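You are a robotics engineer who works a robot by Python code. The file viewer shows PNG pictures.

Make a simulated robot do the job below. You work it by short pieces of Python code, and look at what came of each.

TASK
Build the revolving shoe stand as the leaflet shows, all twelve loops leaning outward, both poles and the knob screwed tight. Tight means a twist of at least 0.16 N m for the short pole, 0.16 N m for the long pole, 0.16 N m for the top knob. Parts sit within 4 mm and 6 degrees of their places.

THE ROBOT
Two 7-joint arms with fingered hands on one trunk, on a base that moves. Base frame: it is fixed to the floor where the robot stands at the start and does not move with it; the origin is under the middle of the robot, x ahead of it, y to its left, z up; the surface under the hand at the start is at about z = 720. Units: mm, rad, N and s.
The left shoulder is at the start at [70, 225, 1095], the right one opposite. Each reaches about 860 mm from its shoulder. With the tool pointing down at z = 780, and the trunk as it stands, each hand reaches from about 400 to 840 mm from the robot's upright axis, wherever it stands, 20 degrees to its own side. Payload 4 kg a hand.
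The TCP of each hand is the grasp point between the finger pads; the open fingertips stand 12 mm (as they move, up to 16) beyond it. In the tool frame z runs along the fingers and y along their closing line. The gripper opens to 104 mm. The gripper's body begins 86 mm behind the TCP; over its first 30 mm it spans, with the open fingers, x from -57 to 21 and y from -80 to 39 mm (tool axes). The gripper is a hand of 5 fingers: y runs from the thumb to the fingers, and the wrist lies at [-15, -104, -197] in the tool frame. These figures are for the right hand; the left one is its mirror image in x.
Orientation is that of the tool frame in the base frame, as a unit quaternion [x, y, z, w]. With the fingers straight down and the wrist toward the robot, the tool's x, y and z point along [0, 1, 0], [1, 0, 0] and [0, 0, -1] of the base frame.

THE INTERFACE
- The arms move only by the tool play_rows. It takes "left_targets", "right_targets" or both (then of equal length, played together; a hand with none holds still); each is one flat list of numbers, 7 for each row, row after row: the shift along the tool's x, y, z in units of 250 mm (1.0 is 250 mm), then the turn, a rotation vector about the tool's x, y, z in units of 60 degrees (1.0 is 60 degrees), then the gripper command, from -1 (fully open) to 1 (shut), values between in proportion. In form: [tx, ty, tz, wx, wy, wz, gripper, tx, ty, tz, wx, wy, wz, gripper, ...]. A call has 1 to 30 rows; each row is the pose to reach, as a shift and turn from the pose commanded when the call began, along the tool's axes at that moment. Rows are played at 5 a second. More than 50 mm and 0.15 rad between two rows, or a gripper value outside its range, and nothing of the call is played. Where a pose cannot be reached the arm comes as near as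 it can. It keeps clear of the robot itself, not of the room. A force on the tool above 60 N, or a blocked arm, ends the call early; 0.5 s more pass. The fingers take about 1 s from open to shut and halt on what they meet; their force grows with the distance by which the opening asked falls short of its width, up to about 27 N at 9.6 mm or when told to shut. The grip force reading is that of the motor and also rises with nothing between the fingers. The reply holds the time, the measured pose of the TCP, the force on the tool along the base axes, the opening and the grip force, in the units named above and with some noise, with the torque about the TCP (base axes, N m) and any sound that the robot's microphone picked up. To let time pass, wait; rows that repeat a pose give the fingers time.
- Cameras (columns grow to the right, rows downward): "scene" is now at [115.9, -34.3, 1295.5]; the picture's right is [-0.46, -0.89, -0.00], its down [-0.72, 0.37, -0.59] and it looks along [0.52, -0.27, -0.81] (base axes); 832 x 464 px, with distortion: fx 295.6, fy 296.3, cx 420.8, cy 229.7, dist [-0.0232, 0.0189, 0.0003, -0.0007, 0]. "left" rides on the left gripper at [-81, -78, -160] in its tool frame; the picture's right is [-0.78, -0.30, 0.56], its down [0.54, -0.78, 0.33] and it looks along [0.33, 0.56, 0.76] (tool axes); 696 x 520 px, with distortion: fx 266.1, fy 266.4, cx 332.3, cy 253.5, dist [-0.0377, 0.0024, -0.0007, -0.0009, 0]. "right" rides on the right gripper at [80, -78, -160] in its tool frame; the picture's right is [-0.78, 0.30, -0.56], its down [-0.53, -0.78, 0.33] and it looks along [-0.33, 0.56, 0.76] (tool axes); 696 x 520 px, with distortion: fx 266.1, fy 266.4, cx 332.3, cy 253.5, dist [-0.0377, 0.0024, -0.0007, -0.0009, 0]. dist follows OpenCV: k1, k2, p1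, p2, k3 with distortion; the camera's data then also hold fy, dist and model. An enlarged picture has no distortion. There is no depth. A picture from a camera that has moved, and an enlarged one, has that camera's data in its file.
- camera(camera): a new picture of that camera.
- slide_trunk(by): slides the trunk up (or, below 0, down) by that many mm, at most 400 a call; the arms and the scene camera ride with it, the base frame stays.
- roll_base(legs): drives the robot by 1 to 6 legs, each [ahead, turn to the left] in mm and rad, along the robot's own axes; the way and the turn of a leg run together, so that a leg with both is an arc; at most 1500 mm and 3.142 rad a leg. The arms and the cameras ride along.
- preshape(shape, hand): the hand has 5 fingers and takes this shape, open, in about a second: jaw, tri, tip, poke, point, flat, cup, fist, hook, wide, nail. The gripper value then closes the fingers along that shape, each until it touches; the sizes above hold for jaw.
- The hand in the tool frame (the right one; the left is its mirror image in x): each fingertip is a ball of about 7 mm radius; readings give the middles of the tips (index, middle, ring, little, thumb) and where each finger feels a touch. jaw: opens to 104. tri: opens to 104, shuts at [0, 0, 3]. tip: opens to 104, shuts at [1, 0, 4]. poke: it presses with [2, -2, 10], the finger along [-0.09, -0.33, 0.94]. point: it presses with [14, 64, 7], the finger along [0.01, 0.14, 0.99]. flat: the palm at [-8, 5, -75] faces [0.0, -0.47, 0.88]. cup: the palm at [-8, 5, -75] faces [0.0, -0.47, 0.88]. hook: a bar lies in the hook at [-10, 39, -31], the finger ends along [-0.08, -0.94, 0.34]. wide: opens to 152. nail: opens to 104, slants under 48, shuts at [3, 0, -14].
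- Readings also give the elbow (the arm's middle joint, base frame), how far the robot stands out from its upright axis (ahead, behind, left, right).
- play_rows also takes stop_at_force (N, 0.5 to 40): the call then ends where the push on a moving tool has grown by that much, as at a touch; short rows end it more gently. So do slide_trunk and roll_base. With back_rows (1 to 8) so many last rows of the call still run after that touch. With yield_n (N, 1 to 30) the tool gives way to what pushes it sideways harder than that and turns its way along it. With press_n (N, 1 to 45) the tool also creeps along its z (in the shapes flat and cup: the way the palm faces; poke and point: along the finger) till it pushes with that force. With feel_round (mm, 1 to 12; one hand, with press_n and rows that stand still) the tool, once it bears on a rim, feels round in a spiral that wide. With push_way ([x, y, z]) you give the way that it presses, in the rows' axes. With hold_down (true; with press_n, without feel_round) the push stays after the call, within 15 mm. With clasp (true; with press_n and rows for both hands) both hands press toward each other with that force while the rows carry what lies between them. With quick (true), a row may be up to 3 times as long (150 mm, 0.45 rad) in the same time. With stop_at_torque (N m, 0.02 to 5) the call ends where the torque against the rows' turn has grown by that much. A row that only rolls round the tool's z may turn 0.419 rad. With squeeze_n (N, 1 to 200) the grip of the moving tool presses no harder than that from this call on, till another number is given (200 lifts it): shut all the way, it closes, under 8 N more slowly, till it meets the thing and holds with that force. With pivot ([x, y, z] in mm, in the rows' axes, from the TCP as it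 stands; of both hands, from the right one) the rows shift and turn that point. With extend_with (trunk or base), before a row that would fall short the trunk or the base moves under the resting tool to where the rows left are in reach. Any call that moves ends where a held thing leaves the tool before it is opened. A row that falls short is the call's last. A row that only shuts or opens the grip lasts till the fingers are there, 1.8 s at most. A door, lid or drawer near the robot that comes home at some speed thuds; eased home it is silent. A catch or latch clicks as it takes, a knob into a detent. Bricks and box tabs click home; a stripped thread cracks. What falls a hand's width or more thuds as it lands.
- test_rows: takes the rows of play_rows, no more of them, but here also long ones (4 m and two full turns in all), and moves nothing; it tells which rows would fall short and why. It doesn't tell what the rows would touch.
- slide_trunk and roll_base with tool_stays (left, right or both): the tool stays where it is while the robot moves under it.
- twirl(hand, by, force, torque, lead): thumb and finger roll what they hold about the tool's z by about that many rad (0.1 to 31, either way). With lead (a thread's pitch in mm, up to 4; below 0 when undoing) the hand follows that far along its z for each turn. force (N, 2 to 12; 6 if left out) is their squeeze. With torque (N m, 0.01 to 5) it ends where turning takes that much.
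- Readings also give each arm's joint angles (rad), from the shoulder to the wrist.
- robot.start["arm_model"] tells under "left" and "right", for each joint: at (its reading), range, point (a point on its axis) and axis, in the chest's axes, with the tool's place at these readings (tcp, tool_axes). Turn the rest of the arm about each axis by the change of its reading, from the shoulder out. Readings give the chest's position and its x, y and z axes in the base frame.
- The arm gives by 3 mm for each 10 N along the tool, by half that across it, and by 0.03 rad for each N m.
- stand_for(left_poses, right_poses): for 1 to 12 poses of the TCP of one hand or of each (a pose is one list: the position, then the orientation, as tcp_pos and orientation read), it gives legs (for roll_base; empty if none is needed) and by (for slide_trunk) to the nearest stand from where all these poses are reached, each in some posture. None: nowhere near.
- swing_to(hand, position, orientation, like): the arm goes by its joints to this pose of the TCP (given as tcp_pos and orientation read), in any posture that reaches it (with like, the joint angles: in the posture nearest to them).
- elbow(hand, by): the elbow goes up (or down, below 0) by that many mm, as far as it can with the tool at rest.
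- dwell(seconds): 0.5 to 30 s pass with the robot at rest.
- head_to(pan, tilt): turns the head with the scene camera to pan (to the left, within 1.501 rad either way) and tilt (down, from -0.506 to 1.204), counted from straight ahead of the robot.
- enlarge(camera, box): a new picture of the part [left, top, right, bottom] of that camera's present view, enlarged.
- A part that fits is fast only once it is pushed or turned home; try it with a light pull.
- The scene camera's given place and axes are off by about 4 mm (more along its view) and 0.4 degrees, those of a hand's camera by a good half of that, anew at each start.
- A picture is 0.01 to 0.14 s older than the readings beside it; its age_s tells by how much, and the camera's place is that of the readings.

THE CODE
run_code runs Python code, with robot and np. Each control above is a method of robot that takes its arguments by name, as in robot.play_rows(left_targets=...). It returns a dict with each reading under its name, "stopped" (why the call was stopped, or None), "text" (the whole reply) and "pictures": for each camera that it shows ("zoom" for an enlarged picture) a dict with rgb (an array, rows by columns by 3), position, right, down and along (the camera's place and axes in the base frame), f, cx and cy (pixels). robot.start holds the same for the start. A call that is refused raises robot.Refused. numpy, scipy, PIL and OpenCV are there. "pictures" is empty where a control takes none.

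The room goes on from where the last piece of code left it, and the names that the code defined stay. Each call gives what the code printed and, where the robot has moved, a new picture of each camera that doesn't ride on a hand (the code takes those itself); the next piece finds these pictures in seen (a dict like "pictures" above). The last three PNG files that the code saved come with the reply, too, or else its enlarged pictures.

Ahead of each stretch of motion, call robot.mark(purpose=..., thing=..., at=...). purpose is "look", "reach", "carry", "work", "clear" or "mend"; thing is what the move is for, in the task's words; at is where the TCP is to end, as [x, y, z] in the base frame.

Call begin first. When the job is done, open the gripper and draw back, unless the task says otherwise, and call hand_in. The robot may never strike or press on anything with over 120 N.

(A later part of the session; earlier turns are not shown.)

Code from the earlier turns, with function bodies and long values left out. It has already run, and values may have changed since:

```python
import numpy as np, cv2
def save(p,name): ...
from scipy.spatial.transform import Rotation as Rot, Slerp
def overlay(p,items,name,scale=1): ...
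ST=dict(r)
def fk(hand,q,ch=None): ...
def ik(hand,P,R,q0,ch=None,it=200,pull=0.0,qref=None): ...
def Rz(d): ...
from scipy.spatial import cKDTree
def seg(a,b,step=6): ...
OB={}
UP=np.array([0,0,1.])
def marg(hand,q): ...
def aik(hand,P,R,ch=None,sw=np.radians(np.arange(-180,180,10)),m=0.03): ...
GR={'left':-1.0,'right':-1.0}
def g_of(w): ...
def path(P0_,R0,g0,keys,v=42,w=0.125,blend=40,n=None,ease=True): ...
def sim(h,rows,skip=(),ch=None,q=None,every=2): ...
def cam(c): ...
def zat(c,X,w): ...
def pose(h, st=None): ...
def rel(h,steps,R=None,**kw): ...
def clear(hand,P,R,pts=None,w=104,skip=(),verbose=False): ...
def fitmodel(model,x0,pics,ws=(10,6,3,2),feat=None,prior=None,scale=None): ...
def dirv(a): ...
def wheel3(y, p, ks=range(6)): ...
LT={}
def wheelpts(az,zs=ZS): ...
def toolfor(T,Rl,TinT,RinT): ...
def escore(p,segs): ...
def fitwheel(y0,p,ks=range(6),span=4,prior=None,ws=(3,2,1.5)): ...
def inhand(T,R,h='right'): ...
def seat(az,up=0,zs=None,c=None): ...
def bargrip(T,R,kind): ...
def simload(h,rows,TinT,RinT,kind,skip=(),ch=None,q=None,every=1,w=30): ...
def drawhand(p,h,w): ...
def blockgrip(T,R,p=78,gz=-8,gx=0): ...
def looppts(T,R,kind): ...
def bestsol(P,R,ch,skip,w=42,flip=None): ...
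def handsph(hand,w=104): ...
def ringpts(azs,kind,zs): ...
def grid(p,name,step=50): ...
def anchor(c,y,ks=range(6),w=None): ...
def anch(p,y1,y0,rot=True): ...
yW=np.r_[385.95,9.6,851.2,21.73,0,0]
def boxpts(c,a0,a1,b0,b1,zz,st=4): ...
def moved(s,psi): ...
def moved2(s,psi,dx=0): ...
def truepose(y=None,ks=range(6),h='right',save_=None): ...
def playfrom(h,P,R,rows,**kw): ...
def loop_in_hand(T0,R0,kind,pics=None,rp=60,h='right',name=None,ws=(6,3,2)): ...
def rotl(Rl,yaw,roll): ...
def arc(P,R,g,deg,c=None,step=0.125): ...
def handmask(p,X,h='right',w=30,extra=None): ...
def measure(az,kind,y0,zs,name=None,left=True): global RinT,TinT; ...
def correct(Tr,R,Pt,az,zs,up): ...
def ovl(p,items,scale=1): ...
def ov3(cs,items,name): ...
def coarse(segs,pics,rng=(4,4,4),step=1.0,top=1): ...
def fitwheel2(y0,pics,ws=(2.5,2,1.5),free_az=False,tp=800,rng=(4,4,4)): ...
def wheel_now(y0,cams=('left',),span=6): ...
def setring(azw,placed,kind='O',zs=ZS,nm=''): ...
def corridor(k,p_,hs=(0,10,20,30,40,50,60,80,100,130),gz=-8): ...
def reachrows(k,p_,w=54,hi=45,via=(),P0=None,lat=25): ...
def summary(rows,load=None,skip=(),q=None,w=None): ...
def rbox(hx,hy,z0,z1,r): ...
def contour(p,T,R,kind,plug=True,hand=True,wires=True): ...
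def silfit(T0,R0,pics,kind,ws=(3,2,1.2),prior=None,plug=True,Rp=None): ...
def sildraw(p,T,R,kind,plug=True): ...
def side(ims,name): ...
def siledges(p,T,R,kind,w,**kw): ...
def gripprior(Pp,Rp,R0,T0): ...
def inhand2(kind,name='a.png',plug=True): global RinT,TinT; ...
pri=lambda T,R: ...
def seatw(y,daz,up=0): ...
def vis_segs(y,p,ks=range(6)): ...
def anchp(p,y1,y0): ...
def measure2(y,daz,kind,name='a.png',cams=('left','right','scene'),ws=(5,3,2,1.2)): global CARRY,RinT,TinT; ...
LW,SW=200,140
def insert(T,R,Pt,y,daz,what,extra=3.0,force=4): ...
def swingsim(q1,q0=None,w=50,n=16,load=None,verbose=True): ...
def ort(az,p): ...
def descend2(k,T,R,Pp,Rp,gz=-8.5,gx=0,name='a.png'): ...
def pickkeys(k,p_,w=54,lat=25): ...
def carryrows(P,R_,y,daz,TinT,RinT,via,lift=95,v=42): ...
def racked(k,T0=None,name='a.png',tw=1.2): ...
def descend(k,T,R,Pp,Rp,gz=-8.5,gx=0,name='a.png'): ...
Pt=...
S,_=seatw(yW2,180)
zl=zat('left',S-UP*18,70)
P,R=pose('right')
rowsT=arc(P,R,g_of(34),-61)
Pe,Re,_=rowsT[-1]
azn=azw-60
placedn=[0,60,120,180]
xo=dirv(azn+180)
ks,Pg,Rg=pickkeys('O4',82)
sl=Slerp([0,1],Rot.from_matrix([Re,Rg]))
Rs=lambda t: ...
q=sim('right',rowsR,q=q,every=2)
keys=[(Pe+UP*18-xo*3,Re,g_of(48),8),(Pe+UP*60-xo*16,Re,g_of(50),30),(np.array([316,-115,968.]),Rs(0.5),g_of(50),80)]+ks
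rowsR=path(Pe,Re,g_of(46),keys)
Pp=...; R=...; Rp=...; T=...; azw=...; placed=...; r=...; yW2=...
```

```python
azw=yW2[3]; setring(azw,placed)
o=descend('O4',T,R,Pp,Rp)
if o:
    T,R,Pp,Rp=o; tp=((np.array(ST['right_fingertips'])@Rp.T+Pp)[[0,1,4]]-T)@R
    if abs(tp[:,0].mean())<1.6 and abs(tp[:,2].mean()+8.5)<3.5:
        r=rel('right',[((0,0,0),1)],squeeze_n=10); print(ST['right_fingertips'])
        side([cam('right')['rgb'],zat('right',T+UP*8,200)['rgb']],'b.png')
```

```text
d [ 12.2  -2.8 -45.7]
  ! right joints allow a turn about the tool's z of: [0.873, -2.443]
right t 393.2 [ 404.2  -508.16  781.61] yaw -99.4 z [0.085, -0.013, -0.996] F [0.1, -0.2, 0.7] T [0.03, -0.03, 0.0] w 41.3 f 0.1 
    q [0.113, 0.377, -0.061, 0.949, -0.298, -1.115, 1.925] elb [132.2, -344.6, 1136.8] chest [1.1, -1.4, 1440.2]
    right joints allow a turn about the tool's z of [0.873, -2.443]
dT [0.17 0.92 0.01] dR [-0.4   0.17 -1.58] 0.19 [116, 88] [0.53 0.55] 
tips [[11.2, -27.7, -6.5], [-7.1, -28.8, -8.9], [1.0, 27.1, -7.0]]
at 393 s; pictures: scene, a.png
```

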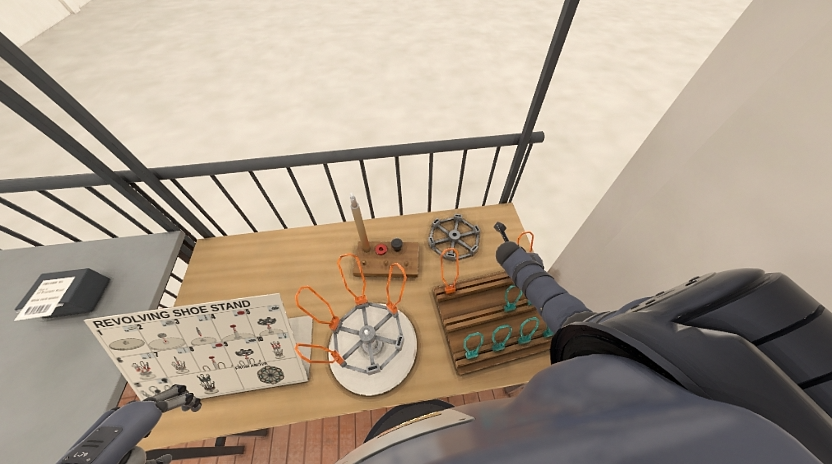

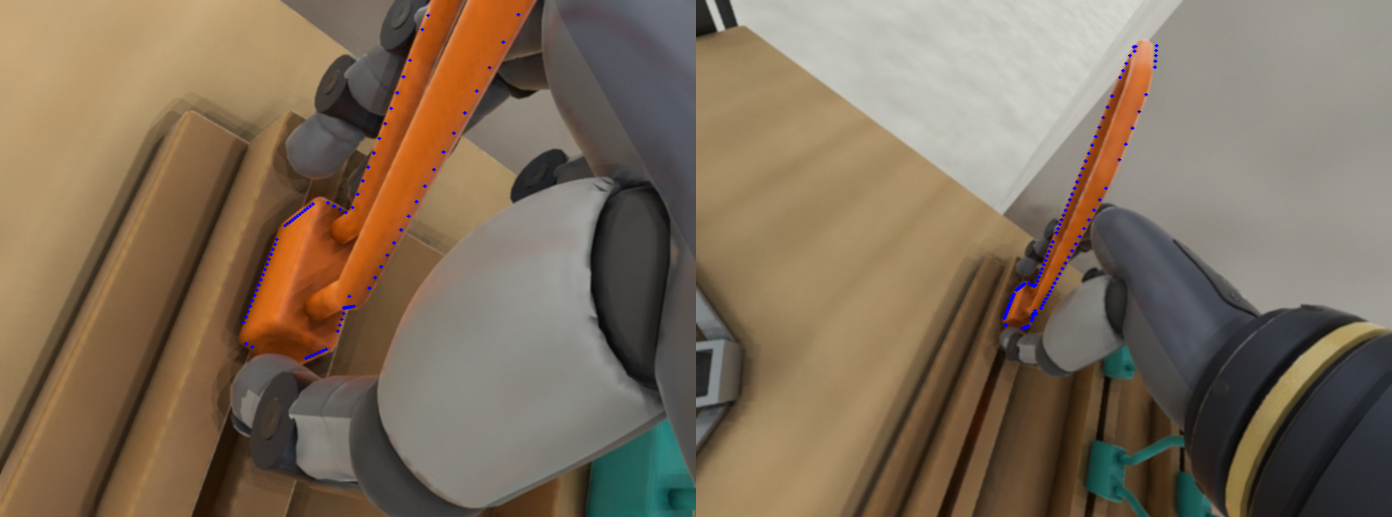

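```python
d=R@np.array([-1.0,0,-2.2])
r=rel('right',[(d,g_of(38)),(d,1)],squeeze_n=10); print(ST['right_fingertips'])
side([cam('right')['rgb'],zat('right',T+UP*8,200)['rgb']],'b.png')
TinT,RinT=Rp.T@(T-Pp-d*0.8-UP*0.5),Rp.T@R
OB.pop('O4',None)
P,R_=pose('right')
rowsB,Pi,Ri=carryrows(P,R_,yW2,240,TinT,RinT,[((375,-400,965),0.1,60),((300,-120,955),0.62,70)],lift=140)
q,wc,wl,em=summary(rowsB,(TinT,RinT,'O'),skip=['railF'],w=28)
```

```text
! right joints allow a turn about the tool's z of: [0.873, -2.443]
right t 394.4 [ 402.12 -508.36  779.09] yaw -99.3 z [0.085, -0.014, -0.996] F [-0.4, 0.6, 0.3] T [0.01, 0.03, -0.02] w 26.7 f 6.6 
    q [0.11, 0.377, -0.061, 0.946, -0.3, -1.11, 1.929] elb [126.0, -343.5, 1136.9] chest [0.9, -1.3, 1440.2]
    right_touch [[9.2, 12.8, 3.9], [-5.9, 14.1, 4.2], None, None, [0.9, -17.8, 2.9]]
    right joints allow a turn about the tool's z of [0.873, -2.443]
[[8.9, 19.0, 3.6], [-9.6, 19.4, 3.8], [-24.8, -6.7, -54.2], [-36.0, -8.3, -62.1], [-0.5, -23.7, 3.2]]
rows 32 err 0.0 margin 0.29 hand (8, 'T6', 'body', 0) load (13, 'stud', 31) q [ 0.54  0.48 -1.39  1.68  1.04 -0.81 -0.36] elb [ 233. -359. 1184.]
at 394 s; pictures: scene, b.png
```

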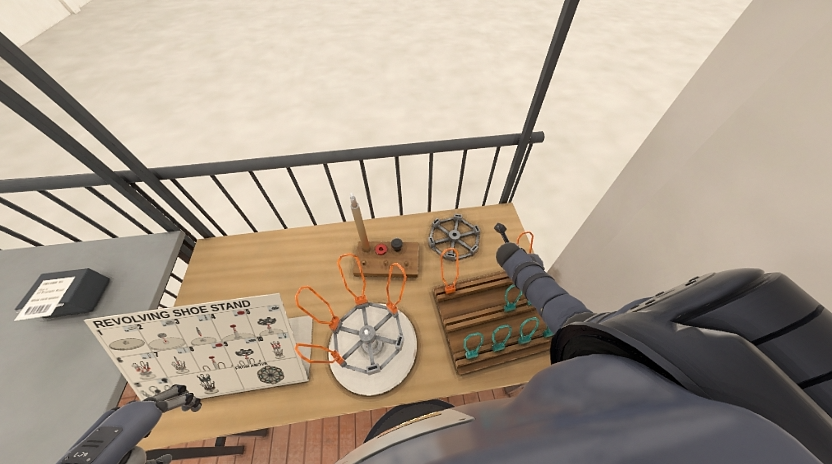

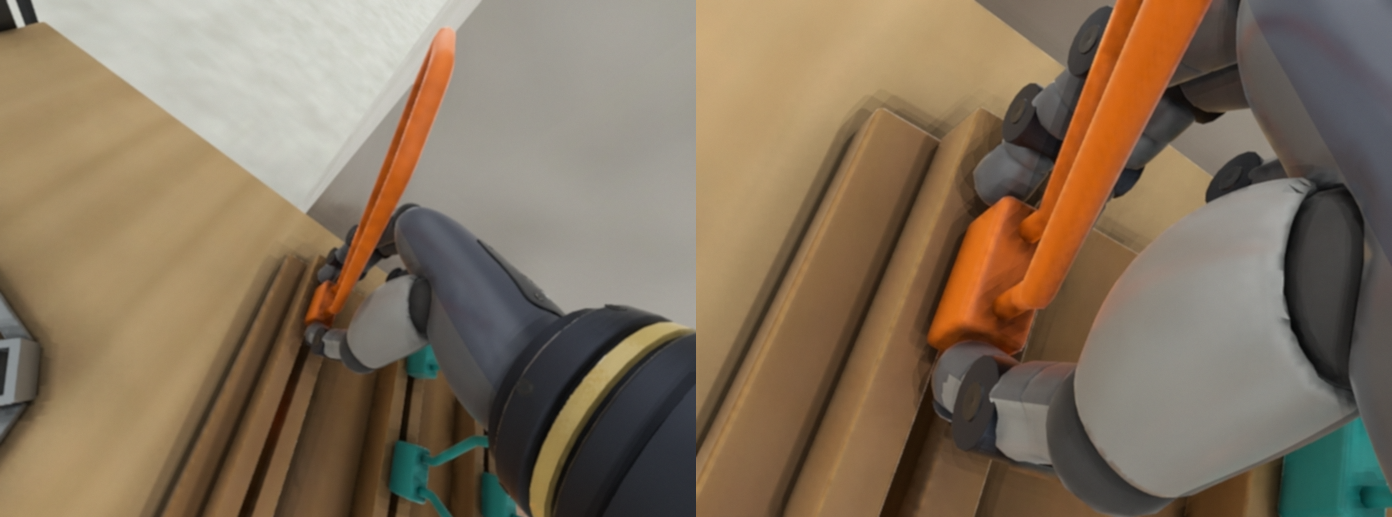

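```python
robot.mark(purpose='carry',thing='orange loop 5',at=[float(x) for x in Pi-UP*34])
r=playfrom('right',P,R_,rowsB); print(ST['right_fingertips'])
if not r['stopped']: T,R,Pt,Rp=measure2(yW2,240,'O')
```

```text
! right joints allow a turn about the tool's z of: [2.094, -2.967]
right t 401.7 [299.28  24.42 905.4 ] yaw 83.5 z [-0.202, -0.012, -0.979] F [-1.4, 0.1, 0.4] T [0.01, -0.03, 0.01] w 24.0 f 10.2 
    q [0.531, 0.478, -1.384, 1.677, 1.026, -0.82, -0.353] elb [231.1, -356.7, 1181.9] chest [1.0, -1.2, 1440.0]
    right_touch [[8.2, 15.7, 4.1], [-3.9, 15.1, 6.0], None, None, [0.3, -15.4, 3.0]]
    right joints allow a turn about the tool's z of [2.094, -2.967]
[[7.8, 20.7, 4.4], [-9.4, 15.0, 2.8], [-25.8, -3.5, -66.1], [-37.4, -4.9, -70.0], [0.1, -20.9, 2.1]]
left [ 1.03 -0.93  1.7  -0.04] [ 0.02 -0.25] 0.28 0.91 | right [ 0.13 -0.05  1.23 -0.17] [ 0.01 -0.  ] 0.25 0.97 | scene [ 0.41 -0.08 -1.06 -0.02] [ 0. -0.] 0.23 1.0 | 
loop dT [ 2.3  -3.07 -0.28] dR [ 1.97 -0.35  7.05] 0.16 [129, 58, 104, 152, 130] [ 0.02  0.05  0.05 -0.04  0.2 ]
TIP (radial,tangential,up) [ 4.36 -1.36  8.41] rot [ 2.35 -0.07  6.94]
at 402 s; pictures: scene, a.png, b.png
```

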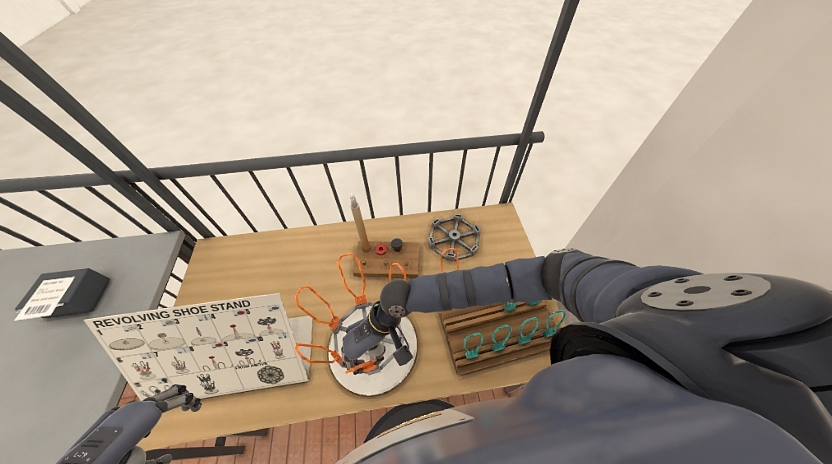

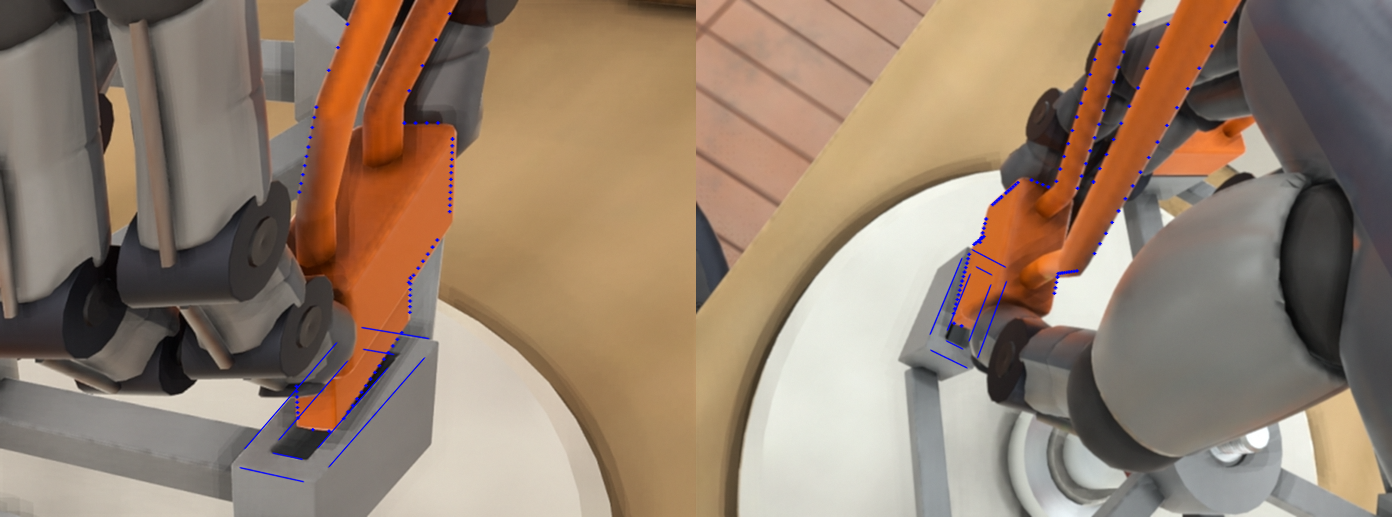

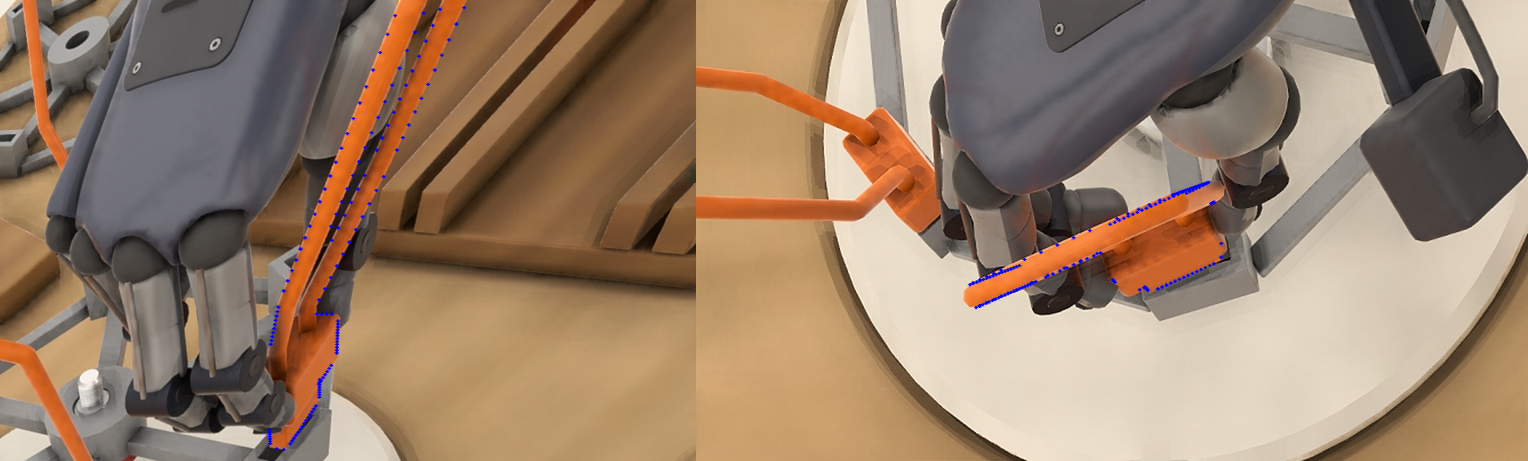

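```python
r=insert(T,R,Pt,yW2,240,'orange loop 5 into its socket',extra=6)
S,_=seatw(yW2,240); zl=zat('left',S-UP*18,70); save(zl,'a.png')
```

```text
! right joints allow a turn about the tool's z of: [1.92, -2.967]
right t 404.1 [301.16  19.83 871.44] yaw 76.5 z [-0.191, 0.047, -0.98] F [-1.4, 0.5, 2.4] T [0.03, 0.02, -0.01] w 24.1 f 10.2 
    q [0.449, 0.485, -1.363, 1.599, 0.974, -0.675, -0.332] elb [206.7, -360.1, 1170.3] chest [0.5, -1.1, 1440.0]
    right_touch [[8.5, 16.2, 4.1], [-2.8, 13.5, 4.9], None, None, [1.0, -14.8, 2.4]]
    right joints allow a turn about the tool's z of [1.92, -2.967]
at 404 s; pictures: scene, a.png
```

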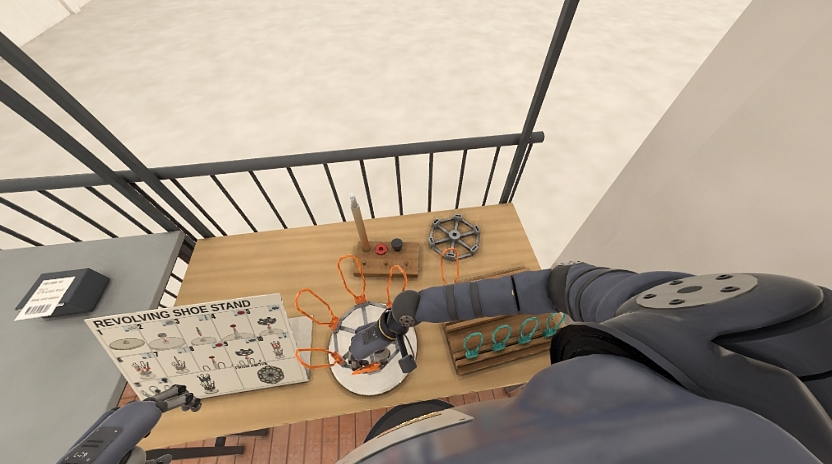

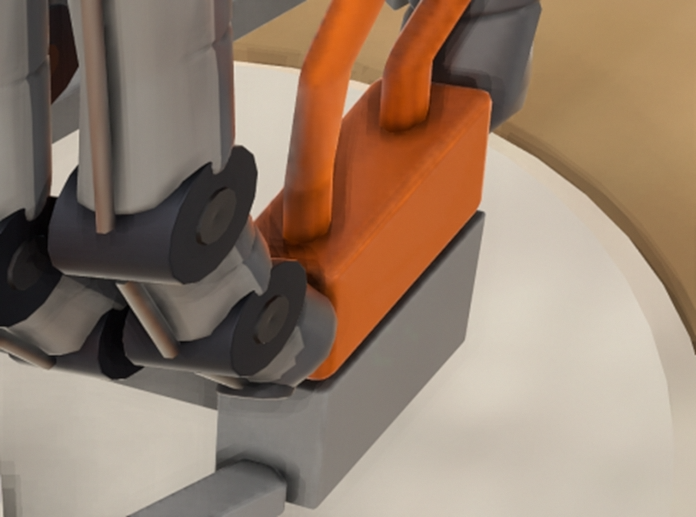

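```python
placed=[0,60,120,180,240]; FULL=[0,1,2,3,4]
qn=np.array(ST['right_joint angles'])
for turn in (0,-60):
    setring(azw+turn,placed)
    for p_ in (58,63,68,73):
        P,R=blockgrip(*seat(azw+turn+300,0),p=p_,gz=-8)
        S=handsph('right',36); X=S[:,:3]@R.T+P; d=cKDTree(OB['ring'][np.linalg.norm(OB['ring'][:,:2]-P[:2],axis=1)>1]).query(X)[0]-S[:,3]-2.5
        per={n:round(d[S[:,4]==i].min()) for i,n in enumerate(['wrist','body','thumb','finger','cam'])}
        o=[]
        for q,pts,t in aik('right',P,R):
            if q[5]>0: continue
            fa=seg(pts[3],pts[5],15); c=(cKDTree(OB['ring']).query(fa)[0]-np.linspace(52,40,len(fa))-2.5).min(); o.append((round(pts[3][2]),round(pts[3][1]),round(c),round(marg('right',q),2)))
        print(turn,p_,per,sorted(o)[::2])
setring(azw,placed)
```

```text
0 58 {'wrist': -10, 'body': 37, 'thumb': 9, 'finger': 24, 'cam': 14} [(1168, -190, -12, np.float64(0.03)), (1183, -206, -12, np.float64(0.1)), (1204, -213, -12, np.float64(0.12)), (1228, -209, -12, np.float64(0.11)), (1251, -195, -12, np.float64(0.06))]
0 63 {'wrist': 5, 'body': 38, 'thumb': 8, 'finger': 24, 'cam': 16} [(1151, -197, 3, np.float64(0.05)), (1166, -223, 3, np.float64(0.14)), (1189, -238, 3, np.float64(0.2)), (1217, -240, 3, np.float64(0.2)), (1247, -229, 3, np.float64(0.17)), (1275, -206, 3, np.float64(0.09))]
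0 68 {'wrist': 12, 'body': 32, 'thumb': 6, 'finger': 25, 'cam': 22} [(1143, -213, 7, np.float64(0.1)), (1160, -244, 5, np.float64(0.2)), (1187, -262, 6, np.float64(0.27)), (1219, -265, 9, np.float64(0.28)), (1253, -252, 13, np.float64(0.24)), (1286, -226, 16, np.float64(0.15))]
0 73 {'wrist': 6, 'body': 26, 'thumb': 5, 'finger': 25, 'cam': 28} [(1131, -205, 6, np.float64(0.06)), (1145, -246, 4, np.float64(0.2)), (1169, -274, 4, np.float64(0.3)), (1202, -287, 6, np.float64(0.35)), (1239, -282, 7, np.float64(0.33)), (1277, -260, 10, np.float64(0.26)), (1310, -224, 10, np.float64(0.08))]
-60 58 {'wrist': -10, 'body': 37, 'thumb': 9, 'finger': 24, 'cam': 14} [(1114, -206, -12, np.float64(0.06)), (1120, -258, -12, np.float64(0.23)), (1140, -298, -12, np.float64(0.37)), (1170, -321, -12, np.float64(0.45)), (1206, -325, -12, np.float64(0.46)), (1245, -308, -12, np.float64(0.41))]
-60 63 {'wrist': 5, 'body': 38, 'thumb': 8, 'finger': 24, 'cam': 16} [(1112, -211, -7, np.float64(0.07)), (1119, -266, 3, np.float64(0.25)), (1139, -308, 3, np.float64(0.4)), (1171, -331, 3, np.float64(0.48)), (1209, -334, 3, np.float64(0.49)), (1251, -315, 3, np.float64(0.43))]
-60 68 {'wrist': 12, 'body': 32, 'thumb': 6, 'finger': 25, 'cam': 22} [(1110, -217, -6, np.float64(0.09)), (1118, -274, 0, np.float64(0.28)), (1139, -316, 8, np.float64(0.42)), (1172, -340, 14, np.float64(0.51)), (1212, -341, 18, np.float64(0.52)), (1255, -320, 18, np.float64(0.44))]
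-60 73 {'wrist': 6, 'body': 26, 'thumb': 5, 'finger': 25, 'cam': 28} [(1110, -223, -5, np.float64(0.11)), (1117, -281, -2, np.float64(0.3)), (1139, -324, 3, np.float64(0.45)), (1173, -347, 7, np.float64(0.53)), (1215, -347, 10, np.float64(0.53)), (1259, -323, 10, np.float64(0.45))]
at 404 s; pictures: none, as the robot has not moved
```

```python
P,R=pose('right')
rowsT=arc(P,R,g_of(34),-62); Pe,Re,_=rowsT[-1]; rowsT[-1]=(Pe,Re,g_of(40))
q=qn.copy()
for i,(p,r_,g) in enumerate(rowsT):
    a=np.degrees(Rot.from_matrix(r_@R.T).as_rotvec()[2]); setring(azw+a,placed[:-1]); q,e,er,pts=ik('right',p,r_,q); print(i,round(a),q.round(2),pts[3].round(),clear('right',p,r_,pts,34,['stud'])[0])
azn=azw-59; setring(azn,placed); xo=dirv(azn+240)
ks,Pg,Rg=pickkeys('O1',68,w=52,lat=10)
sl=Slerp([0,1],Rot.from_matrix([Re,Rg])); Rs=lambda t:sl(t).as_matrix()
keys=[(Pe+UP*18-xo*3,Re,g_of(48),8),(Pe+UP*60-xo*16,Re,g_of(50),30),(Pe+UP*190-xo*45,Rs(0.1),g_of(50),60),(np.array([400,-150,1060.]),Rs(0.6),g_of(50),60)]+ks
rowsR=path(Pe,Re,g_of(46),keys)
q=sim('right',rowsR,q=q,every=2)
q=ik('right',Pg,Rg,q)[0]; Ti,Ri_=Rg.T@(LT['O1'][0]-Pg),Rg.T@LT['O1'][1]
yn=np.r_[yW[:3],azn,0,0]
def carryover(P,R_,y,daz,TinT,RinT,via,lift=60,top=175,v=42):
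    Pi,Ri=toolfor(*seatw(y,daz,34),TinT,RinT); yaw=lambda R:np.degrees(np.arctan2((R@RinT)[1,0],(R@RinT)[0,0])); a0=yaw(R_); a1=y[3]+daz
    a1=a0+(a1-a0+60)%360-60
    E=Rz(a1-a0).T@Ri; sl=Slerp([0,1],Rot.from_matrix([R_,E])); Rs=lambda t:Rz((a1-a0)*t)@sl(t).as_matrix()
    keys=[(P+UP*lift,R_,1,30)]+[(np.array(p,float),Rs(t),1,b) for p,t,b in via]+[(Pi+UP*top+dirv(a1)*12,Rs(0.97),1,60),(Pi+UP*40,Ri,1,25),(Pi,Ri,1)]
    return path(P,R_,1,keys,v=v,w=0.13),Pi,Ri
rowsB,Pi,Ri=carryover(Pg,Rg,yn,300,Ti,Ri_,[((390,-245,960),0.2,60),((300,-150,1070),0.6,60)])
simload('right',rowsB,Ti,Ri_,'O',skip=['O1','railF'],q=q,every=2,w=28)
```

```text
0 -3 [ 0.42  0.48 -1.34  1.61  0.89 -0.67 -0.24] [ 202. -357. 1166.] (28, 'ring', 'finger')
1 -10 [ 0.36  0.45 -1.29  1.62  0.74 -0.68 -0.08] [ 187. -351. 1157.] (28, 'ring', 'finger')
2 -16 [ 0.29  0.42 -1.23  1.63  0.59 -0.69  0.06] [ 170. -343. 1147.] (28, 'ring', 'finger')
3 -22 [ 0.23  0.39 -1.16  1.64  0.45 -0.72  0.18] [ 153. -331. 1137.] (28, 'ring', 'finger')
4 -29 [ 0.16  0.34 -1.1   1.64  0.32 -0.74  0.29] [ 135. -317. 1129.] (28, 'ring', 'finger')
5 -35 [ 0.1   0.29 -1.04  1.63  0.19 -0.77  0.39] [ 118. -301. 1122.] (28, 'ring', 'finger')
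6 -42 [ 0.05  0.23 -0.98  1.62  0.07 -0.79  0.49] [ 102. -283. 1116.] (28, 'ring', 'finger')
7 -48 [ 0.    0.16 -0.93  1.6  -0.05 -0.81  0.57] [  87. -263. 1112.] (28, 'ring', 'finger')
8 -54 [-0.04  0.1  -0.88  1.58 -0.17 -0.83  0.66] [  75. -243. 1110.] (28, 'ring', 'finger')
9 -59 [-0.06  0.05 -0.84  1.56 -0.26 -0.85  0.73] [  66. -226. 1110.] (28, 'ring', 'finger')
10 -62 [-0.07  0.02 -0.82  1.54 -0.31 -0.85  0.76] [  63. -217. 1110.] (28, 'ring', 'finger')
0 [356.  87. 885.] e0 [-0.08  0.03 -0.82  1.6  -0.29 -0.9   0.75] [  62. -221. 1110.] [(4, 'ring', 'thumb'), (24, 'stud', 'thumb')]
2 [363.  70. 952.] e0 [-0.08  0.06 -0.8   1.84 -0.25 -1.1   0.7 ] [  61. -230. 1110.] [(26, 'ring', 'thumb'), (87, 'stud', 'finger')]
4 [ 370.   52. 1029.] e0 [-0.09  0.01 -0.77  2.06 -0.32 -1.36  0.71] [  59. -214. 1110.] [(63, 'ring', 'thumb'), (148, 'leaflet', 'finger')]
6 [ 377.   15. 1061.] e0 [-0.12 -0.02 -0.73  2.17 -0.43 -1.47  0.79] [  48. -207. 1111.] [(101, 'ring', 'finger'), (177, 'stud', 'finger')]
8 [ 384.  -34. 1061.] e0 [-0.19 -0.02 -0.65  2.22 -0.55 -1.48  0.92] [  26. -209. 1113.] [(61, 'ring', 'finger'), (182, 'stud', 'thumb')]
10 [ 391.  -83. 1060.] e0 [-0.24 -0.03 -0.56  2.25 -0.65 -1.5   1.05] [  12. -205. 1116.] [(25, 'ring', 'finger'), (191, 'stud', 'thumb')]
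12 [ 398. -132. 1059.] e0 [-0.25 -0.06 -0.46  2.25 -0.72 -1.53  1.18] [   7. -197. 1117.] [(39, 'ring', 'finger'), (170, 'O1', 'finger')]
14 [ 405. -172. 1042.] e0 [-0.23 -0.06 -0.38  2.19 -0.78 -1.57  1.37] [  15. -199. 1116.] [(34, 'ring', 'thumb'), (136, 'O1', 'finger')]
16 [ 414. -205. 1015.] e0 [-0.19 -0.06 -0.32  2.07 -0.81 -1.61  1.59] [  29. -200. 1114.] [(44, 'ring', 'thumb'), (100, 'O1', 'finger')]
18 [ 422. -239.  988.] e0 [-0.13 -0.06 -0.25  1.93 -0.81 -1.66  1.8 ] [  49. -201. 1111.] [(57, 'ring', 'thumb'), (73, 'O1', 'finger')]
20 [ 425. -260.  936.] e0 [-0.11 -0.06 -0.18  1.75 -0.79 -1.58  1.99] [  58. -202. 1111.] [(46, 'O1', 'finger'), (57, 'ring', 'wrist')]
22 [ 422. -267.  859.] e0 [-0.09 -0.04 -0.17  1.49 -0.79 -1.4   2.15] [  63. -207. 1110.] [(16, 'ring', 'fore'), (23, 'O1', 'finger')]
24 [ 422. -267.  824.] e0 [-0.06 -0.04 -0.17  1.34 -0.8  -1.32  2.24] [  74. -208. 1110.] [(6, 'ring', 'fore'), (14, 'O1', 'finger')]
0 [ 440. -270.  792.] e0 [ 0.04 -0.04 -0.16  1.12 -0.81 -1.23  2.33] [ 106. -207. 1112.] (12, 'ring', 'fore') ((73, 'railM'), 753)
2 [ 434. -267.  851.] e0 [-0.07 -0.02 -0.18  1.45 -0.77 -1.34  2.12] [  69. -214. 1110.] (19, 'ring', 'fore') ((86, 'railM'), 813)
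4 [ 414. -257.  901.] e0 [-0.23  0.07 -0.24  1.76 -0.68 -1.32  1.88] [  19. -246. 1115.] (44, 'ring', 'fore') ((107, 'ring'), 862)
6 [ 394. -246.  948.] e0 [-0.34  0.2  -0.27  2.02 -0.55 -1.3   1.68] [ -16. -287. 1128.] (82, 'ring', 'wrist') ((94, 'ring'), 909)
8 [ 375. -230.  978.] e0 [-0.42  0.34 -0.3   2.18 -0.41 -1.24  1.53] [ -35. -332. 1146.] (81, 'ring', 'thumb') ((93, 'ring'), 939)
10 [ 357. -211. 1000.] e0 [-0.47  0.49 -0.32  2.29 -0.26 -1.16  1.4 ] [ -40. -377. 1170.] (78, 'ring', 'thumb') ((86, 'ring'), 962)
12 [ 339. -191. 1022.] e0 [-0.49  0.66 -0.34  2.38 -0.1  -1.07  1.29] [ -32. -423. 1197.] (65, 'ring', 'thumb') ((67, 'ring'), 984)
14 [ 321. -172. 1044.] e0 [-0.47  0.83 -0.37  2.45  0.08 -0.99  1.17] [ -10. -465. 1228.] (36, 'wall', 'upper') ((55, 'ring'), 1006)
16 [ 305. -151. 1064.] e2 [-0.46  0.84 -0.31  2.48  0.34 -0.95  0.85] [  -6. -468. 1231.] (34, 'wall', 'upper') ((38, 'ring'), 1026)
18 [ 297. -119. 1072.] e0 [-0.3   0.84 -0.4   2.47  0.55 -1.    0.6 ] [  26. -466. 1219.] (33, 'ring', 'finger') ((13, 'ring'), 1033)
20 [ 294.  -81. 1073.] e0 [-0.07  0.81 -0.58  2.41  0.73 -1.06  0.41] [  76. -456. 1203.] (37, 'ring', 'finger') ((9, 'ring'), 1035)
22 [ 291.  -44. 1075.] e0 [ 0.14  0.71 -0.73  2.32  0.89 -1.15  0.21] [ 125. -430. 1186.] (50, 'ring', 'thumb') ((34, 'ring'), 1037)
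24 [ 288.   -7. 1077.] e0 [ 0.31  0.59 -0.85  2.2   1.03 -1.25  0.03] [ 173. -394. 1174.] (72, 'ring', 'thumb') ((65, 'ring'), 1039)
26 [ 288.   18. 1051.] e0 [ 0.38  0.49 -0.94  2.03  1.11 -1.27 -0.17] [ 197. -364. 1167.] (74, 'ring', 'thumb') ((80, 'ring'), 1013)
28 [295.  20. 974.] e0 [ 0.35  0.44 -0.99  1.79  1.14 -1.17 -0.42] [ 190. -350. 1157.] (36, 'ring', 'thumb') ((64, 'ring'), 936)
30 [297.  20. 915.] e0 [ 0.33  0.39 -1.02  1.59  1.17 -1.09 -0.6 ] [ 185. -335. 1149.] (19, 'ring', 'thumb') ((21, 'stud'), 877)
31 [297.  20. 903.] e0 [ 0.32  0.38 -1.02  1.55  1.17 -1.07 -0.64] [ 183. -331. 1147.] (16, 'ring', 'thumb') ((10, 'stud'), 865)
at 404 s; pictures: none, as the robot has not moved
```

```python
keys=[(Pe+UP*18-xo*3,Re,g_of(48),8),(Pe+UP*60-xo*16,Re,g_of(50),30),(Pe+UP*200-xo*45,Rs(0.1),g_of(50),60),(np.array([400,-160,1070.]),Rs(0.55),g_of(50),60),ks[0][:3]+(40,),(ks[1][0]+UP*30,Rg,g_of(52))]
rowsR=path(Pe,Re,g_of(46),keys)
summary(rowsR[1:],q=ik('right',Pe,Re,[-0.07,0.02,-0.82,1.54,-0.31,-0.85,0.76])[0])
robot.mark(purpose='work',thing='lower wheel, turn to the last socket',at=[float(x) for x in Pe])
r=rel('right',[((0,0,0),g_of(34))])
r=playfrom('right',P,R,rowsT)
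if not r['stopped'] and np.linalg.norm(pose('right')[0]-Pe)<5:
    robot.mark(purpose='reach',thing='orange loop 6',at=[float(x) for x in Pg])
    r=playfrom('right',Pe,Re,rowsR)
    y,p,model=wheel_now(np.r_[yW[:3],azn,0,0],cams=('left',),span=5); overlay(p,model(y,p),'c.png'); azw=y[3]; setring(azw,placed)
    print(clear('right',*pose('right'),fk('right',ST['right_joint angles'])[2],52))
    sim('right',path(*rowsR[-1],[ks[2],(Pg,Rg,g_of(40))],v=20),every=1)
```

```text
rows 23 err 0.0 margin 0.03 hand (8, 'ring', 'thumb', 0) load (999,) q [-0.11 -0.04 -0.17  1.64 -0.78 -1.5   2.07] elb [  57. -207. 1110.]
  ! right joints allow a turn about the tool's z of: [1.92, -2.967]
right t 405.4 [302.05  19.07 869.98] yaw 76.5 z [-0.191, 0.047, -0.98] F [-0.4, 0.2, 0.3] T [0.0, -0.01, 0.01] w 34.0 f 0.1 
    q [0.449, 0.485, -1.363, 1.595, 0.976, -0.675, -0.333] elb [208.9, -357.0, 1170.9] chest [1.1, -1.2, 1440.0]
    right_mean force [-0.64, 0.12, 0.58]
    right joints allow a turn about the tool's z of [1.92, -2.967]
  ! right joints allow a turn about the tool's z of: [0.175, -1.047]
right t 408.1 [354.9   88.59 870.49] yaw 14.5 z [-0.056, 0.193, -0.98] F [0.6, 0.2, 0.3] T [0.02, 0.01, -0.03] w 38.0 f 0.1 
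    q [-0.08, 0.014, -0.806, 1.546, -0.298, -0.852, 0.738] elb [59.3, -217.7, 1112.8] chest [0.9, -1.0, 1440.0]
    right joints allow a turn about the tool's z of [0.175, -1.047]
  ! right joints allow a turn about the tool's z of: [1.047, -6.283]
right t 413.4 [ 424.62 -268.65  898.71] yaw -99.0 z [0.325, -0.05, -0.945] F [-0.1, 0.3, -0.3] T [-0.01, 0.02, -0.03] w 50.2 f 0.1 
    q [-0.059, 0.131, -0.346, 1.634, -0.609, -1.614, 2.201] elb [72.6, -259.9, 1111.7] chest [0.9, -0.7, 1440.4]
    right joints allow a turn about the tool's z of [1.047, -6.283]
left [ 388.31    8.45  852.08 -124.7 ] tilt [ 1.52 -0.45] 0.23 0.97
[(34, 'O1', 'finger'), (41, 'ring', 'fore'), (107, 'T1', 'finger')]
0 [ 422. -267.  892.] e0 [-0.06  0.13 -0.35  1.61 -0.62 -1.6   2.22] [  72. -259. 1112.] [(34, 'O1', 'finger'), (34, 'ring', 'fore')]
1 [ 422. -267.  880.] e0 [-0.06  0.12 -0.35  1.57 -0.62 -1.57  2.25] [  74. -258. 1112.] [(26, 'ring', 'fore'), (30, 'O1', 'finger')]
2 [ 422. -267.  862.] e0 [-0.05  0.12 -0.36  1.5  -0.62 -1.52  2.28] [  77. -256. 1111.] [(17, 'ring', 'fore'), (24, 'O1', 'finger')]
3 [ 422. -267.  843.] e0 [-0.04  0.11 -0.36  1.42 -0.63 -1.47  2.32] [  81. -253. 1111.] [(10, 'ring', 'fore'), (18, 'O1', 'finger')]
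4 [ 424. -267.  825.] e0 [-0.01  0.1  -0.36  1.34 -0.63 -1.42  2.36] [  88. -250. 1111.] [(6, 'ring', 'fore'), (12, 'O1', 'finger')]
5 [ 429. -268.  807.] e0 [ 0.02  0.09 -0.37  1.24 -0.64 -1.37  2.39] [  98. -247. 1112.] [(8, 'O1', 'finger'), (9, 'ring', 'fore')]
6 [ 434. -269.  792.] e0 [ 0.05  0.08 -0.37  1.15 -0.64 -1.33  2.43] [ 110. -243. 1113.] [(8, 'O1', 'finger'), (13, 'ring', 'fore')]
7 [ 438. -269.  783.] e0 [ 0.08  0.07 -0.37  1.08 -0.65 -1.3   2.45] [ 119. -240. 1113.] [(6, 'railF', 'finger'), (10, 'O1', 'finger')]
8 [ 440. -270.  778.] e0 [ 0.09  0.07 -0.37  1.05 -0.65 -1.28  2.46] [ 123. -239. 1114.] [(1, 'railF', 'finger'), (10, 'O1', 'finger')]
at 413 s; pictures: scene, c.png
```

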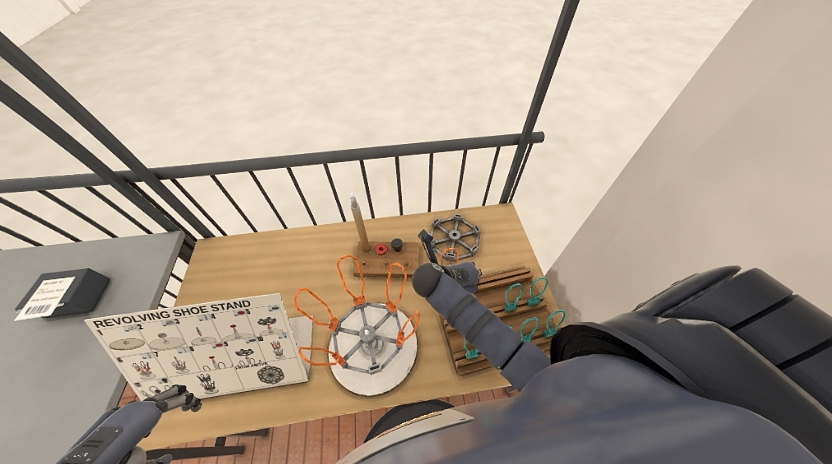

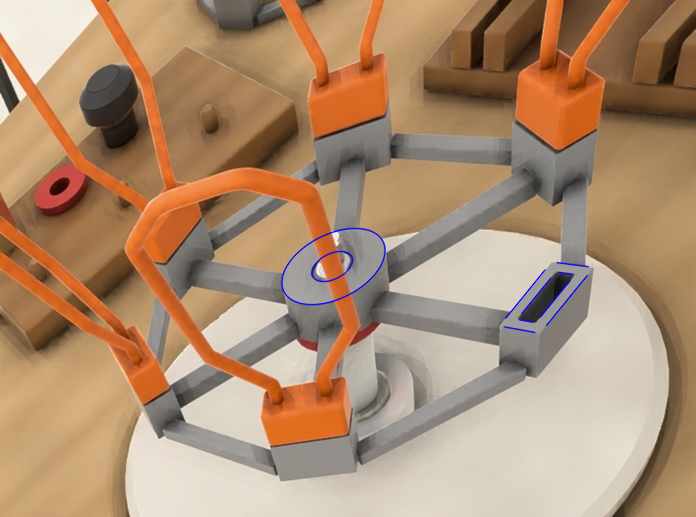

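```python
y,p,model=wheel_now(np.r_[yW[:3],azw,0,0],cams=('scene',),span=2); overlay(p,model(y,p),'c.png'); yW2=y.copy(); azw=y[3]
def ringw(y,placed,kind='O'):
    out=[]
    for a in placed:
        T,R=seatw(y,a); out.append(looppts(T,Rot.from_rotvec(R[:,1]*np.radians(1.5)).as_matrix()@R,kind))
    return np.vstack(out)
OB['ring']=ringw(yW2,placed)
for Pq in (ks[2][0],Pg+UP*20,Pg):
    o=[]
    for q,pts,t in aik('right',Pq,Rg):
        if q[5]>0: continue
        fa=seg(pts[3],pts[5],10); d=cKDTree(OB['ring']).query(fa)[0]-np.linspace(52,38,len(fa))-2.5; o.append((round(pts[3][2]),round(pts[3][1]),round(d.min()),round(d.argmin()/len(d),2),round(marg('right',q),2)))
    print(sorted(o)[:7])
```

```text
scene [ 385.82    9.51  854.14 -124.76] tilt [ 2.56 -0.29] 0.21 0.98
[(1110, -224, 2, np.float64(0.91), np.float64(0.1)), (1111, -254, 3, np.float64(0.94), np.float64(0.2)), (1116, -282, 4, np.float64(0.94), np.float64(0.3)), (1124, -307, 5, np.float64(0.97), np.float64(0.38)), (1134, -329, 5, np.float64(0.97), np.float64(0.33)), (1147, -346, 5, np.float64(0.97), np.float64(0.22)), (1161, -358, 5, np.float64(0.97), np.float64(0.11))]
[(1111, -218, 10, np.float64(0.84), np.float64(0.08)), (1113, -244, 13, np.float64(0.84), np.float64(0.17)), (1117, -269, 16, np.float64(0.88), np.float64(0.25)), (1123, -291, 18, np.float64(0.91), np.float64(0.33)), (1132, -310, 19, np.float64(0.91), np.float64(0.32)), (1143, -325, 20, np.float64(0.97), np.float64(0.22)), (1156, -336, 20, np.float64(0.97), np.float64(0.12))]
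[(1113, -215, 14, np.float64(0.84), np.float64(0.08)), (1114, -239, 17, np.float64(0.84), np.float64(0.16)), (1117, -261, 19, np.float64(0.88), np.float64(0.23)), (1123, -281, 21, np.float64(0.91), np.float64(0.3)), (1131, -298, 22, np.float64(0.97), np.float64(0.29)), (1140, -312, 22, np.float64(0.97), np.float64(0.2)), (1152, -322, 22, np.float64(0.97), np.float64(0.11))]
at 413 s; pictures: c.png
```

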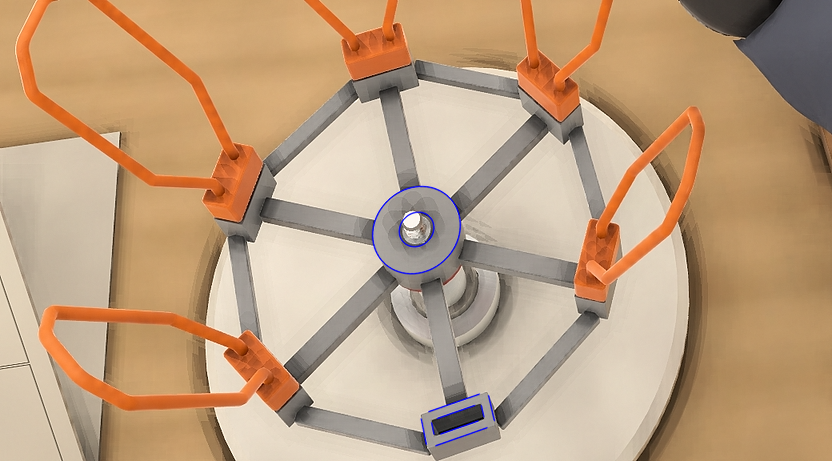

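```python
def wheel_joint(y0,pos,name='c.png'):
    ps=[zat('scene',y0[:3],SW),zat('left',y0[:3],LW)]; V={id(p):vis_segs(y0,p) for p in ps}
    def model(v,p):
        y=np.r_[v[:3]+(v[6:9] if p['cam']=='left' else 0),v[3:6]]; return [X[i] for X,i in zip(wheel3(y,p),V[id(p)]) if i is not None]
    d=coarse([model(np.r_[y0,0,0,0],ps[1])],ps[1:],(3,3,3))
    v,res,fr=fitmodel(model,np.r_[y0,d],ps,ws=(4,3,2,1.5),scale=[1,1,1,1,.01,.01,1,1,1],prior=lambda v:np.r_[(v[:3]-pos)*np.array([1,1,8]),(v[6:9]-DLEFT)*1.0])
    print('wheel',v[:4].round(2),'tilt',np.degrees(v[4:6]).round(2),'left',v[6:].round(2),round(res,2),round(fr,2))
    if name: side([ovl(p,model(v,p)) for p in ps],name)
    return v[:6]
DLEFT=np.array([1.1,-1.1,1.5])
yW2=wheel_joint(np.r_[386.8,9.6,851.3,azw,0.03,-0.005],np.array([386.8,9.6,851.3])); azw=yW2[3]; OB['ring']=ringw(yW2,placed)
T_,R_=LT['O1']; q0=np.array(ST['right_joint angles']); tr=cKDTree(OB['ring']); to=cKDTree(OB['O1'])
for h in (110,90,75,60,45,30,20,10,0):
    best=None
    for p_ in (66,68,70,72,74):
        Pq,Rq=blockgrip(T_,R_,p=p_); q,e,er,pts=ik('right',Pq+UP*h,Rq,q0); fa0=seg(pts[3],pts[5],10); rad=np.linspace(52,38,len(fa0))
        for dx in (range(-16,1,4) if h>0 else (0,)):
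            for dy in ((-12,-8,-4,0) if h>10 else (0,)):
                s=R_[:,0]*dx+R_[:,1]*dy; c1=(tr.query(fa0+s)[0]-rad-2.5).min()
                for w in (44,52,60,68):
                    S=handsph('right',w); X=S[:,:3]@Rq.T+Pq+UP*h+s; c2=(to.query(X)[0]-S[:,3]-2.5).min(); c3=(tr.query(X)[0]-S[:,3]-2.5).min()
                    sc=min(c1,c2,c3,14)-0.03*abs(dx)-0.03*abs(dy)-0.02*w-0.1*abs(p_-68)
                    if best is None or sc>best[0]: best=(sc,h,p_,dx,dy,w,round(c1),round(c2),round(c3))
    print(best[1:])
```

```text
wheel [ 386.85    9.62  851.28 -124.82] tilt [ 1.71 -0.49] left [ 1.18 -0.8   1.22] 0.24 0.98
(110, 68, 0, 0, 44, 36, 15, 40)
(90, 68, -8, 0, 44, 23, 16, 27)
(75, 68, -12, 0, 44, 14, 15, 16)
(60, 68, -12, -12, 44, 18, 16, 19)
(45, 68, -16, -12, 44, 14, 14, 16)
(30, 70, -4, -4, 68, 15, 14, 19)
(20, 68, 0, -4, 68, 15, 15, 22)
(10, 70, 0, 0, 60, 14, 15, 16)
(0, 68, 0, 0, 52, 15, 15, 21)
at 413 s; pictures: c.png
```

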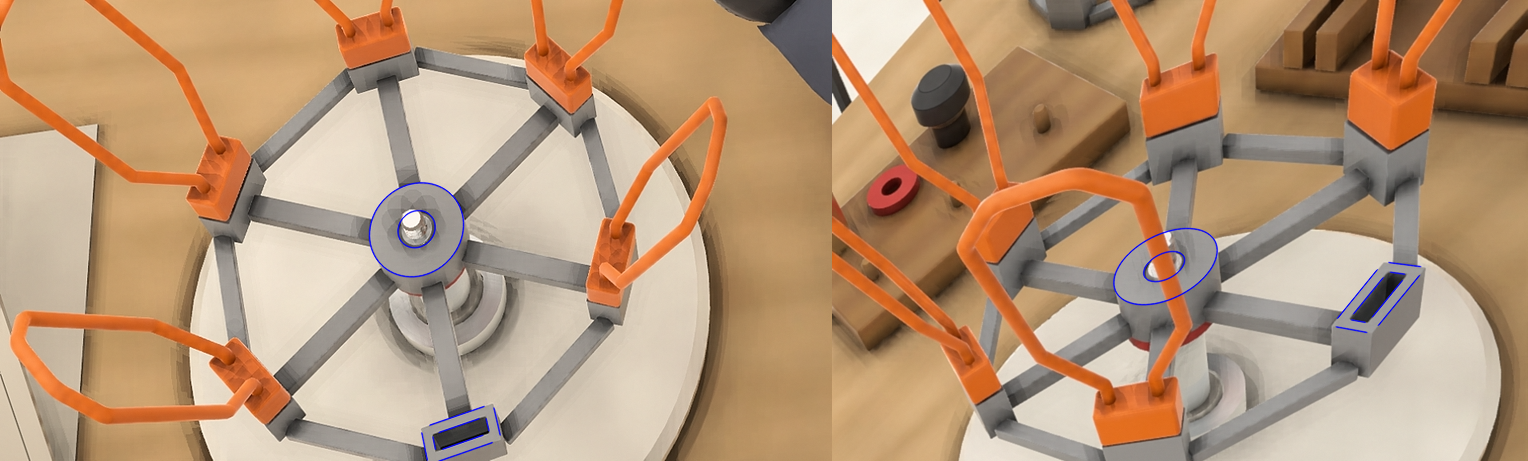

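```python
T,R,Pp,Rp=racked('O1',name=None)
xo,yo=R_[:,0],R_[:,1]; G=T+R@np.array([0,0,-8.])-Rp[:,2]*3.3
rows=path(Pp,Rp,GR['right'],[(G+UP*75-xo*8-yo*4,Rp,g_of(66),15),(G+UP*42-xo*5-yo*4,Rp,g_of(68),15),(G+UP*16-yo*1,Rp,g_of(62))],v=25)
OB['O1']=looppts(T,R,'O')
q,wc,_,_=summary(rows)
if wc>=7:
    r=playfrom('right',Pp,Rp,rows)
    T,R,Pp,Rp=racked('O1',T); T,R,Pp,Rp=loop_in_hand(T,R,'O',name='b.png')
```

```text
dT [-0.01 -1.77  0.02] dR [ 0.21  0.56 -0.34] 0.15 [199, 172] [-0.1   0.07] 
tips [[-16.4, -33.1, 111.8], [-32.2, -32.8, 106.3], [-25.3, 33.5, 110.4]]
rows 7 err 0.0 margin 0.17 hand (11, 'ring', 'fore', 4) load (999,) q [ 0.06  0.08 -0.36  1.14 -0.63 -1.32  2.41] elb [ 114. -245. 1113.]
  ! right joints allow a turn about the tool's z of: [1.571, -3.491]
right t 415.3 [ 436.9  -271.74  792.77] yaw -98.9 z [0.324, -0.048, -0.945] F [-0.1, 0.5, 0.7] T [-0.01, -0.01, 0.01] w 58.3 f 0.1 
    q [0.089, 0.15, -0.485, 1.15, -0.531, -1.368, 2.48] elb [119.4, -264.8, 1115.1] chest [0.9, -1.1, 1440.2]
    right joints allow a turn about the tool's z of [1.571, -3.491]
dT [-0.37  0.62  0.7 ] dR [-0.01  0.2   0.94] 0.15 [186, 122] [-0.06  0.19] 
tips [[4.7, -38.1, 7.5], [-11.3, -36.7, 0.5], [-2.7, 33.1, 5.9]]
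fit 0.05 99 dT [-0.2  -0.57 -0.62] dR [-0.09  0.11 -0.3 ] 
tips in loop [[4.9, -37.5, 8.1], [-11.0, -36.2, 1.1], [-2.9, 33.6, 6.6]]
at 415 s; pictures: scene, a.png, b.png
```

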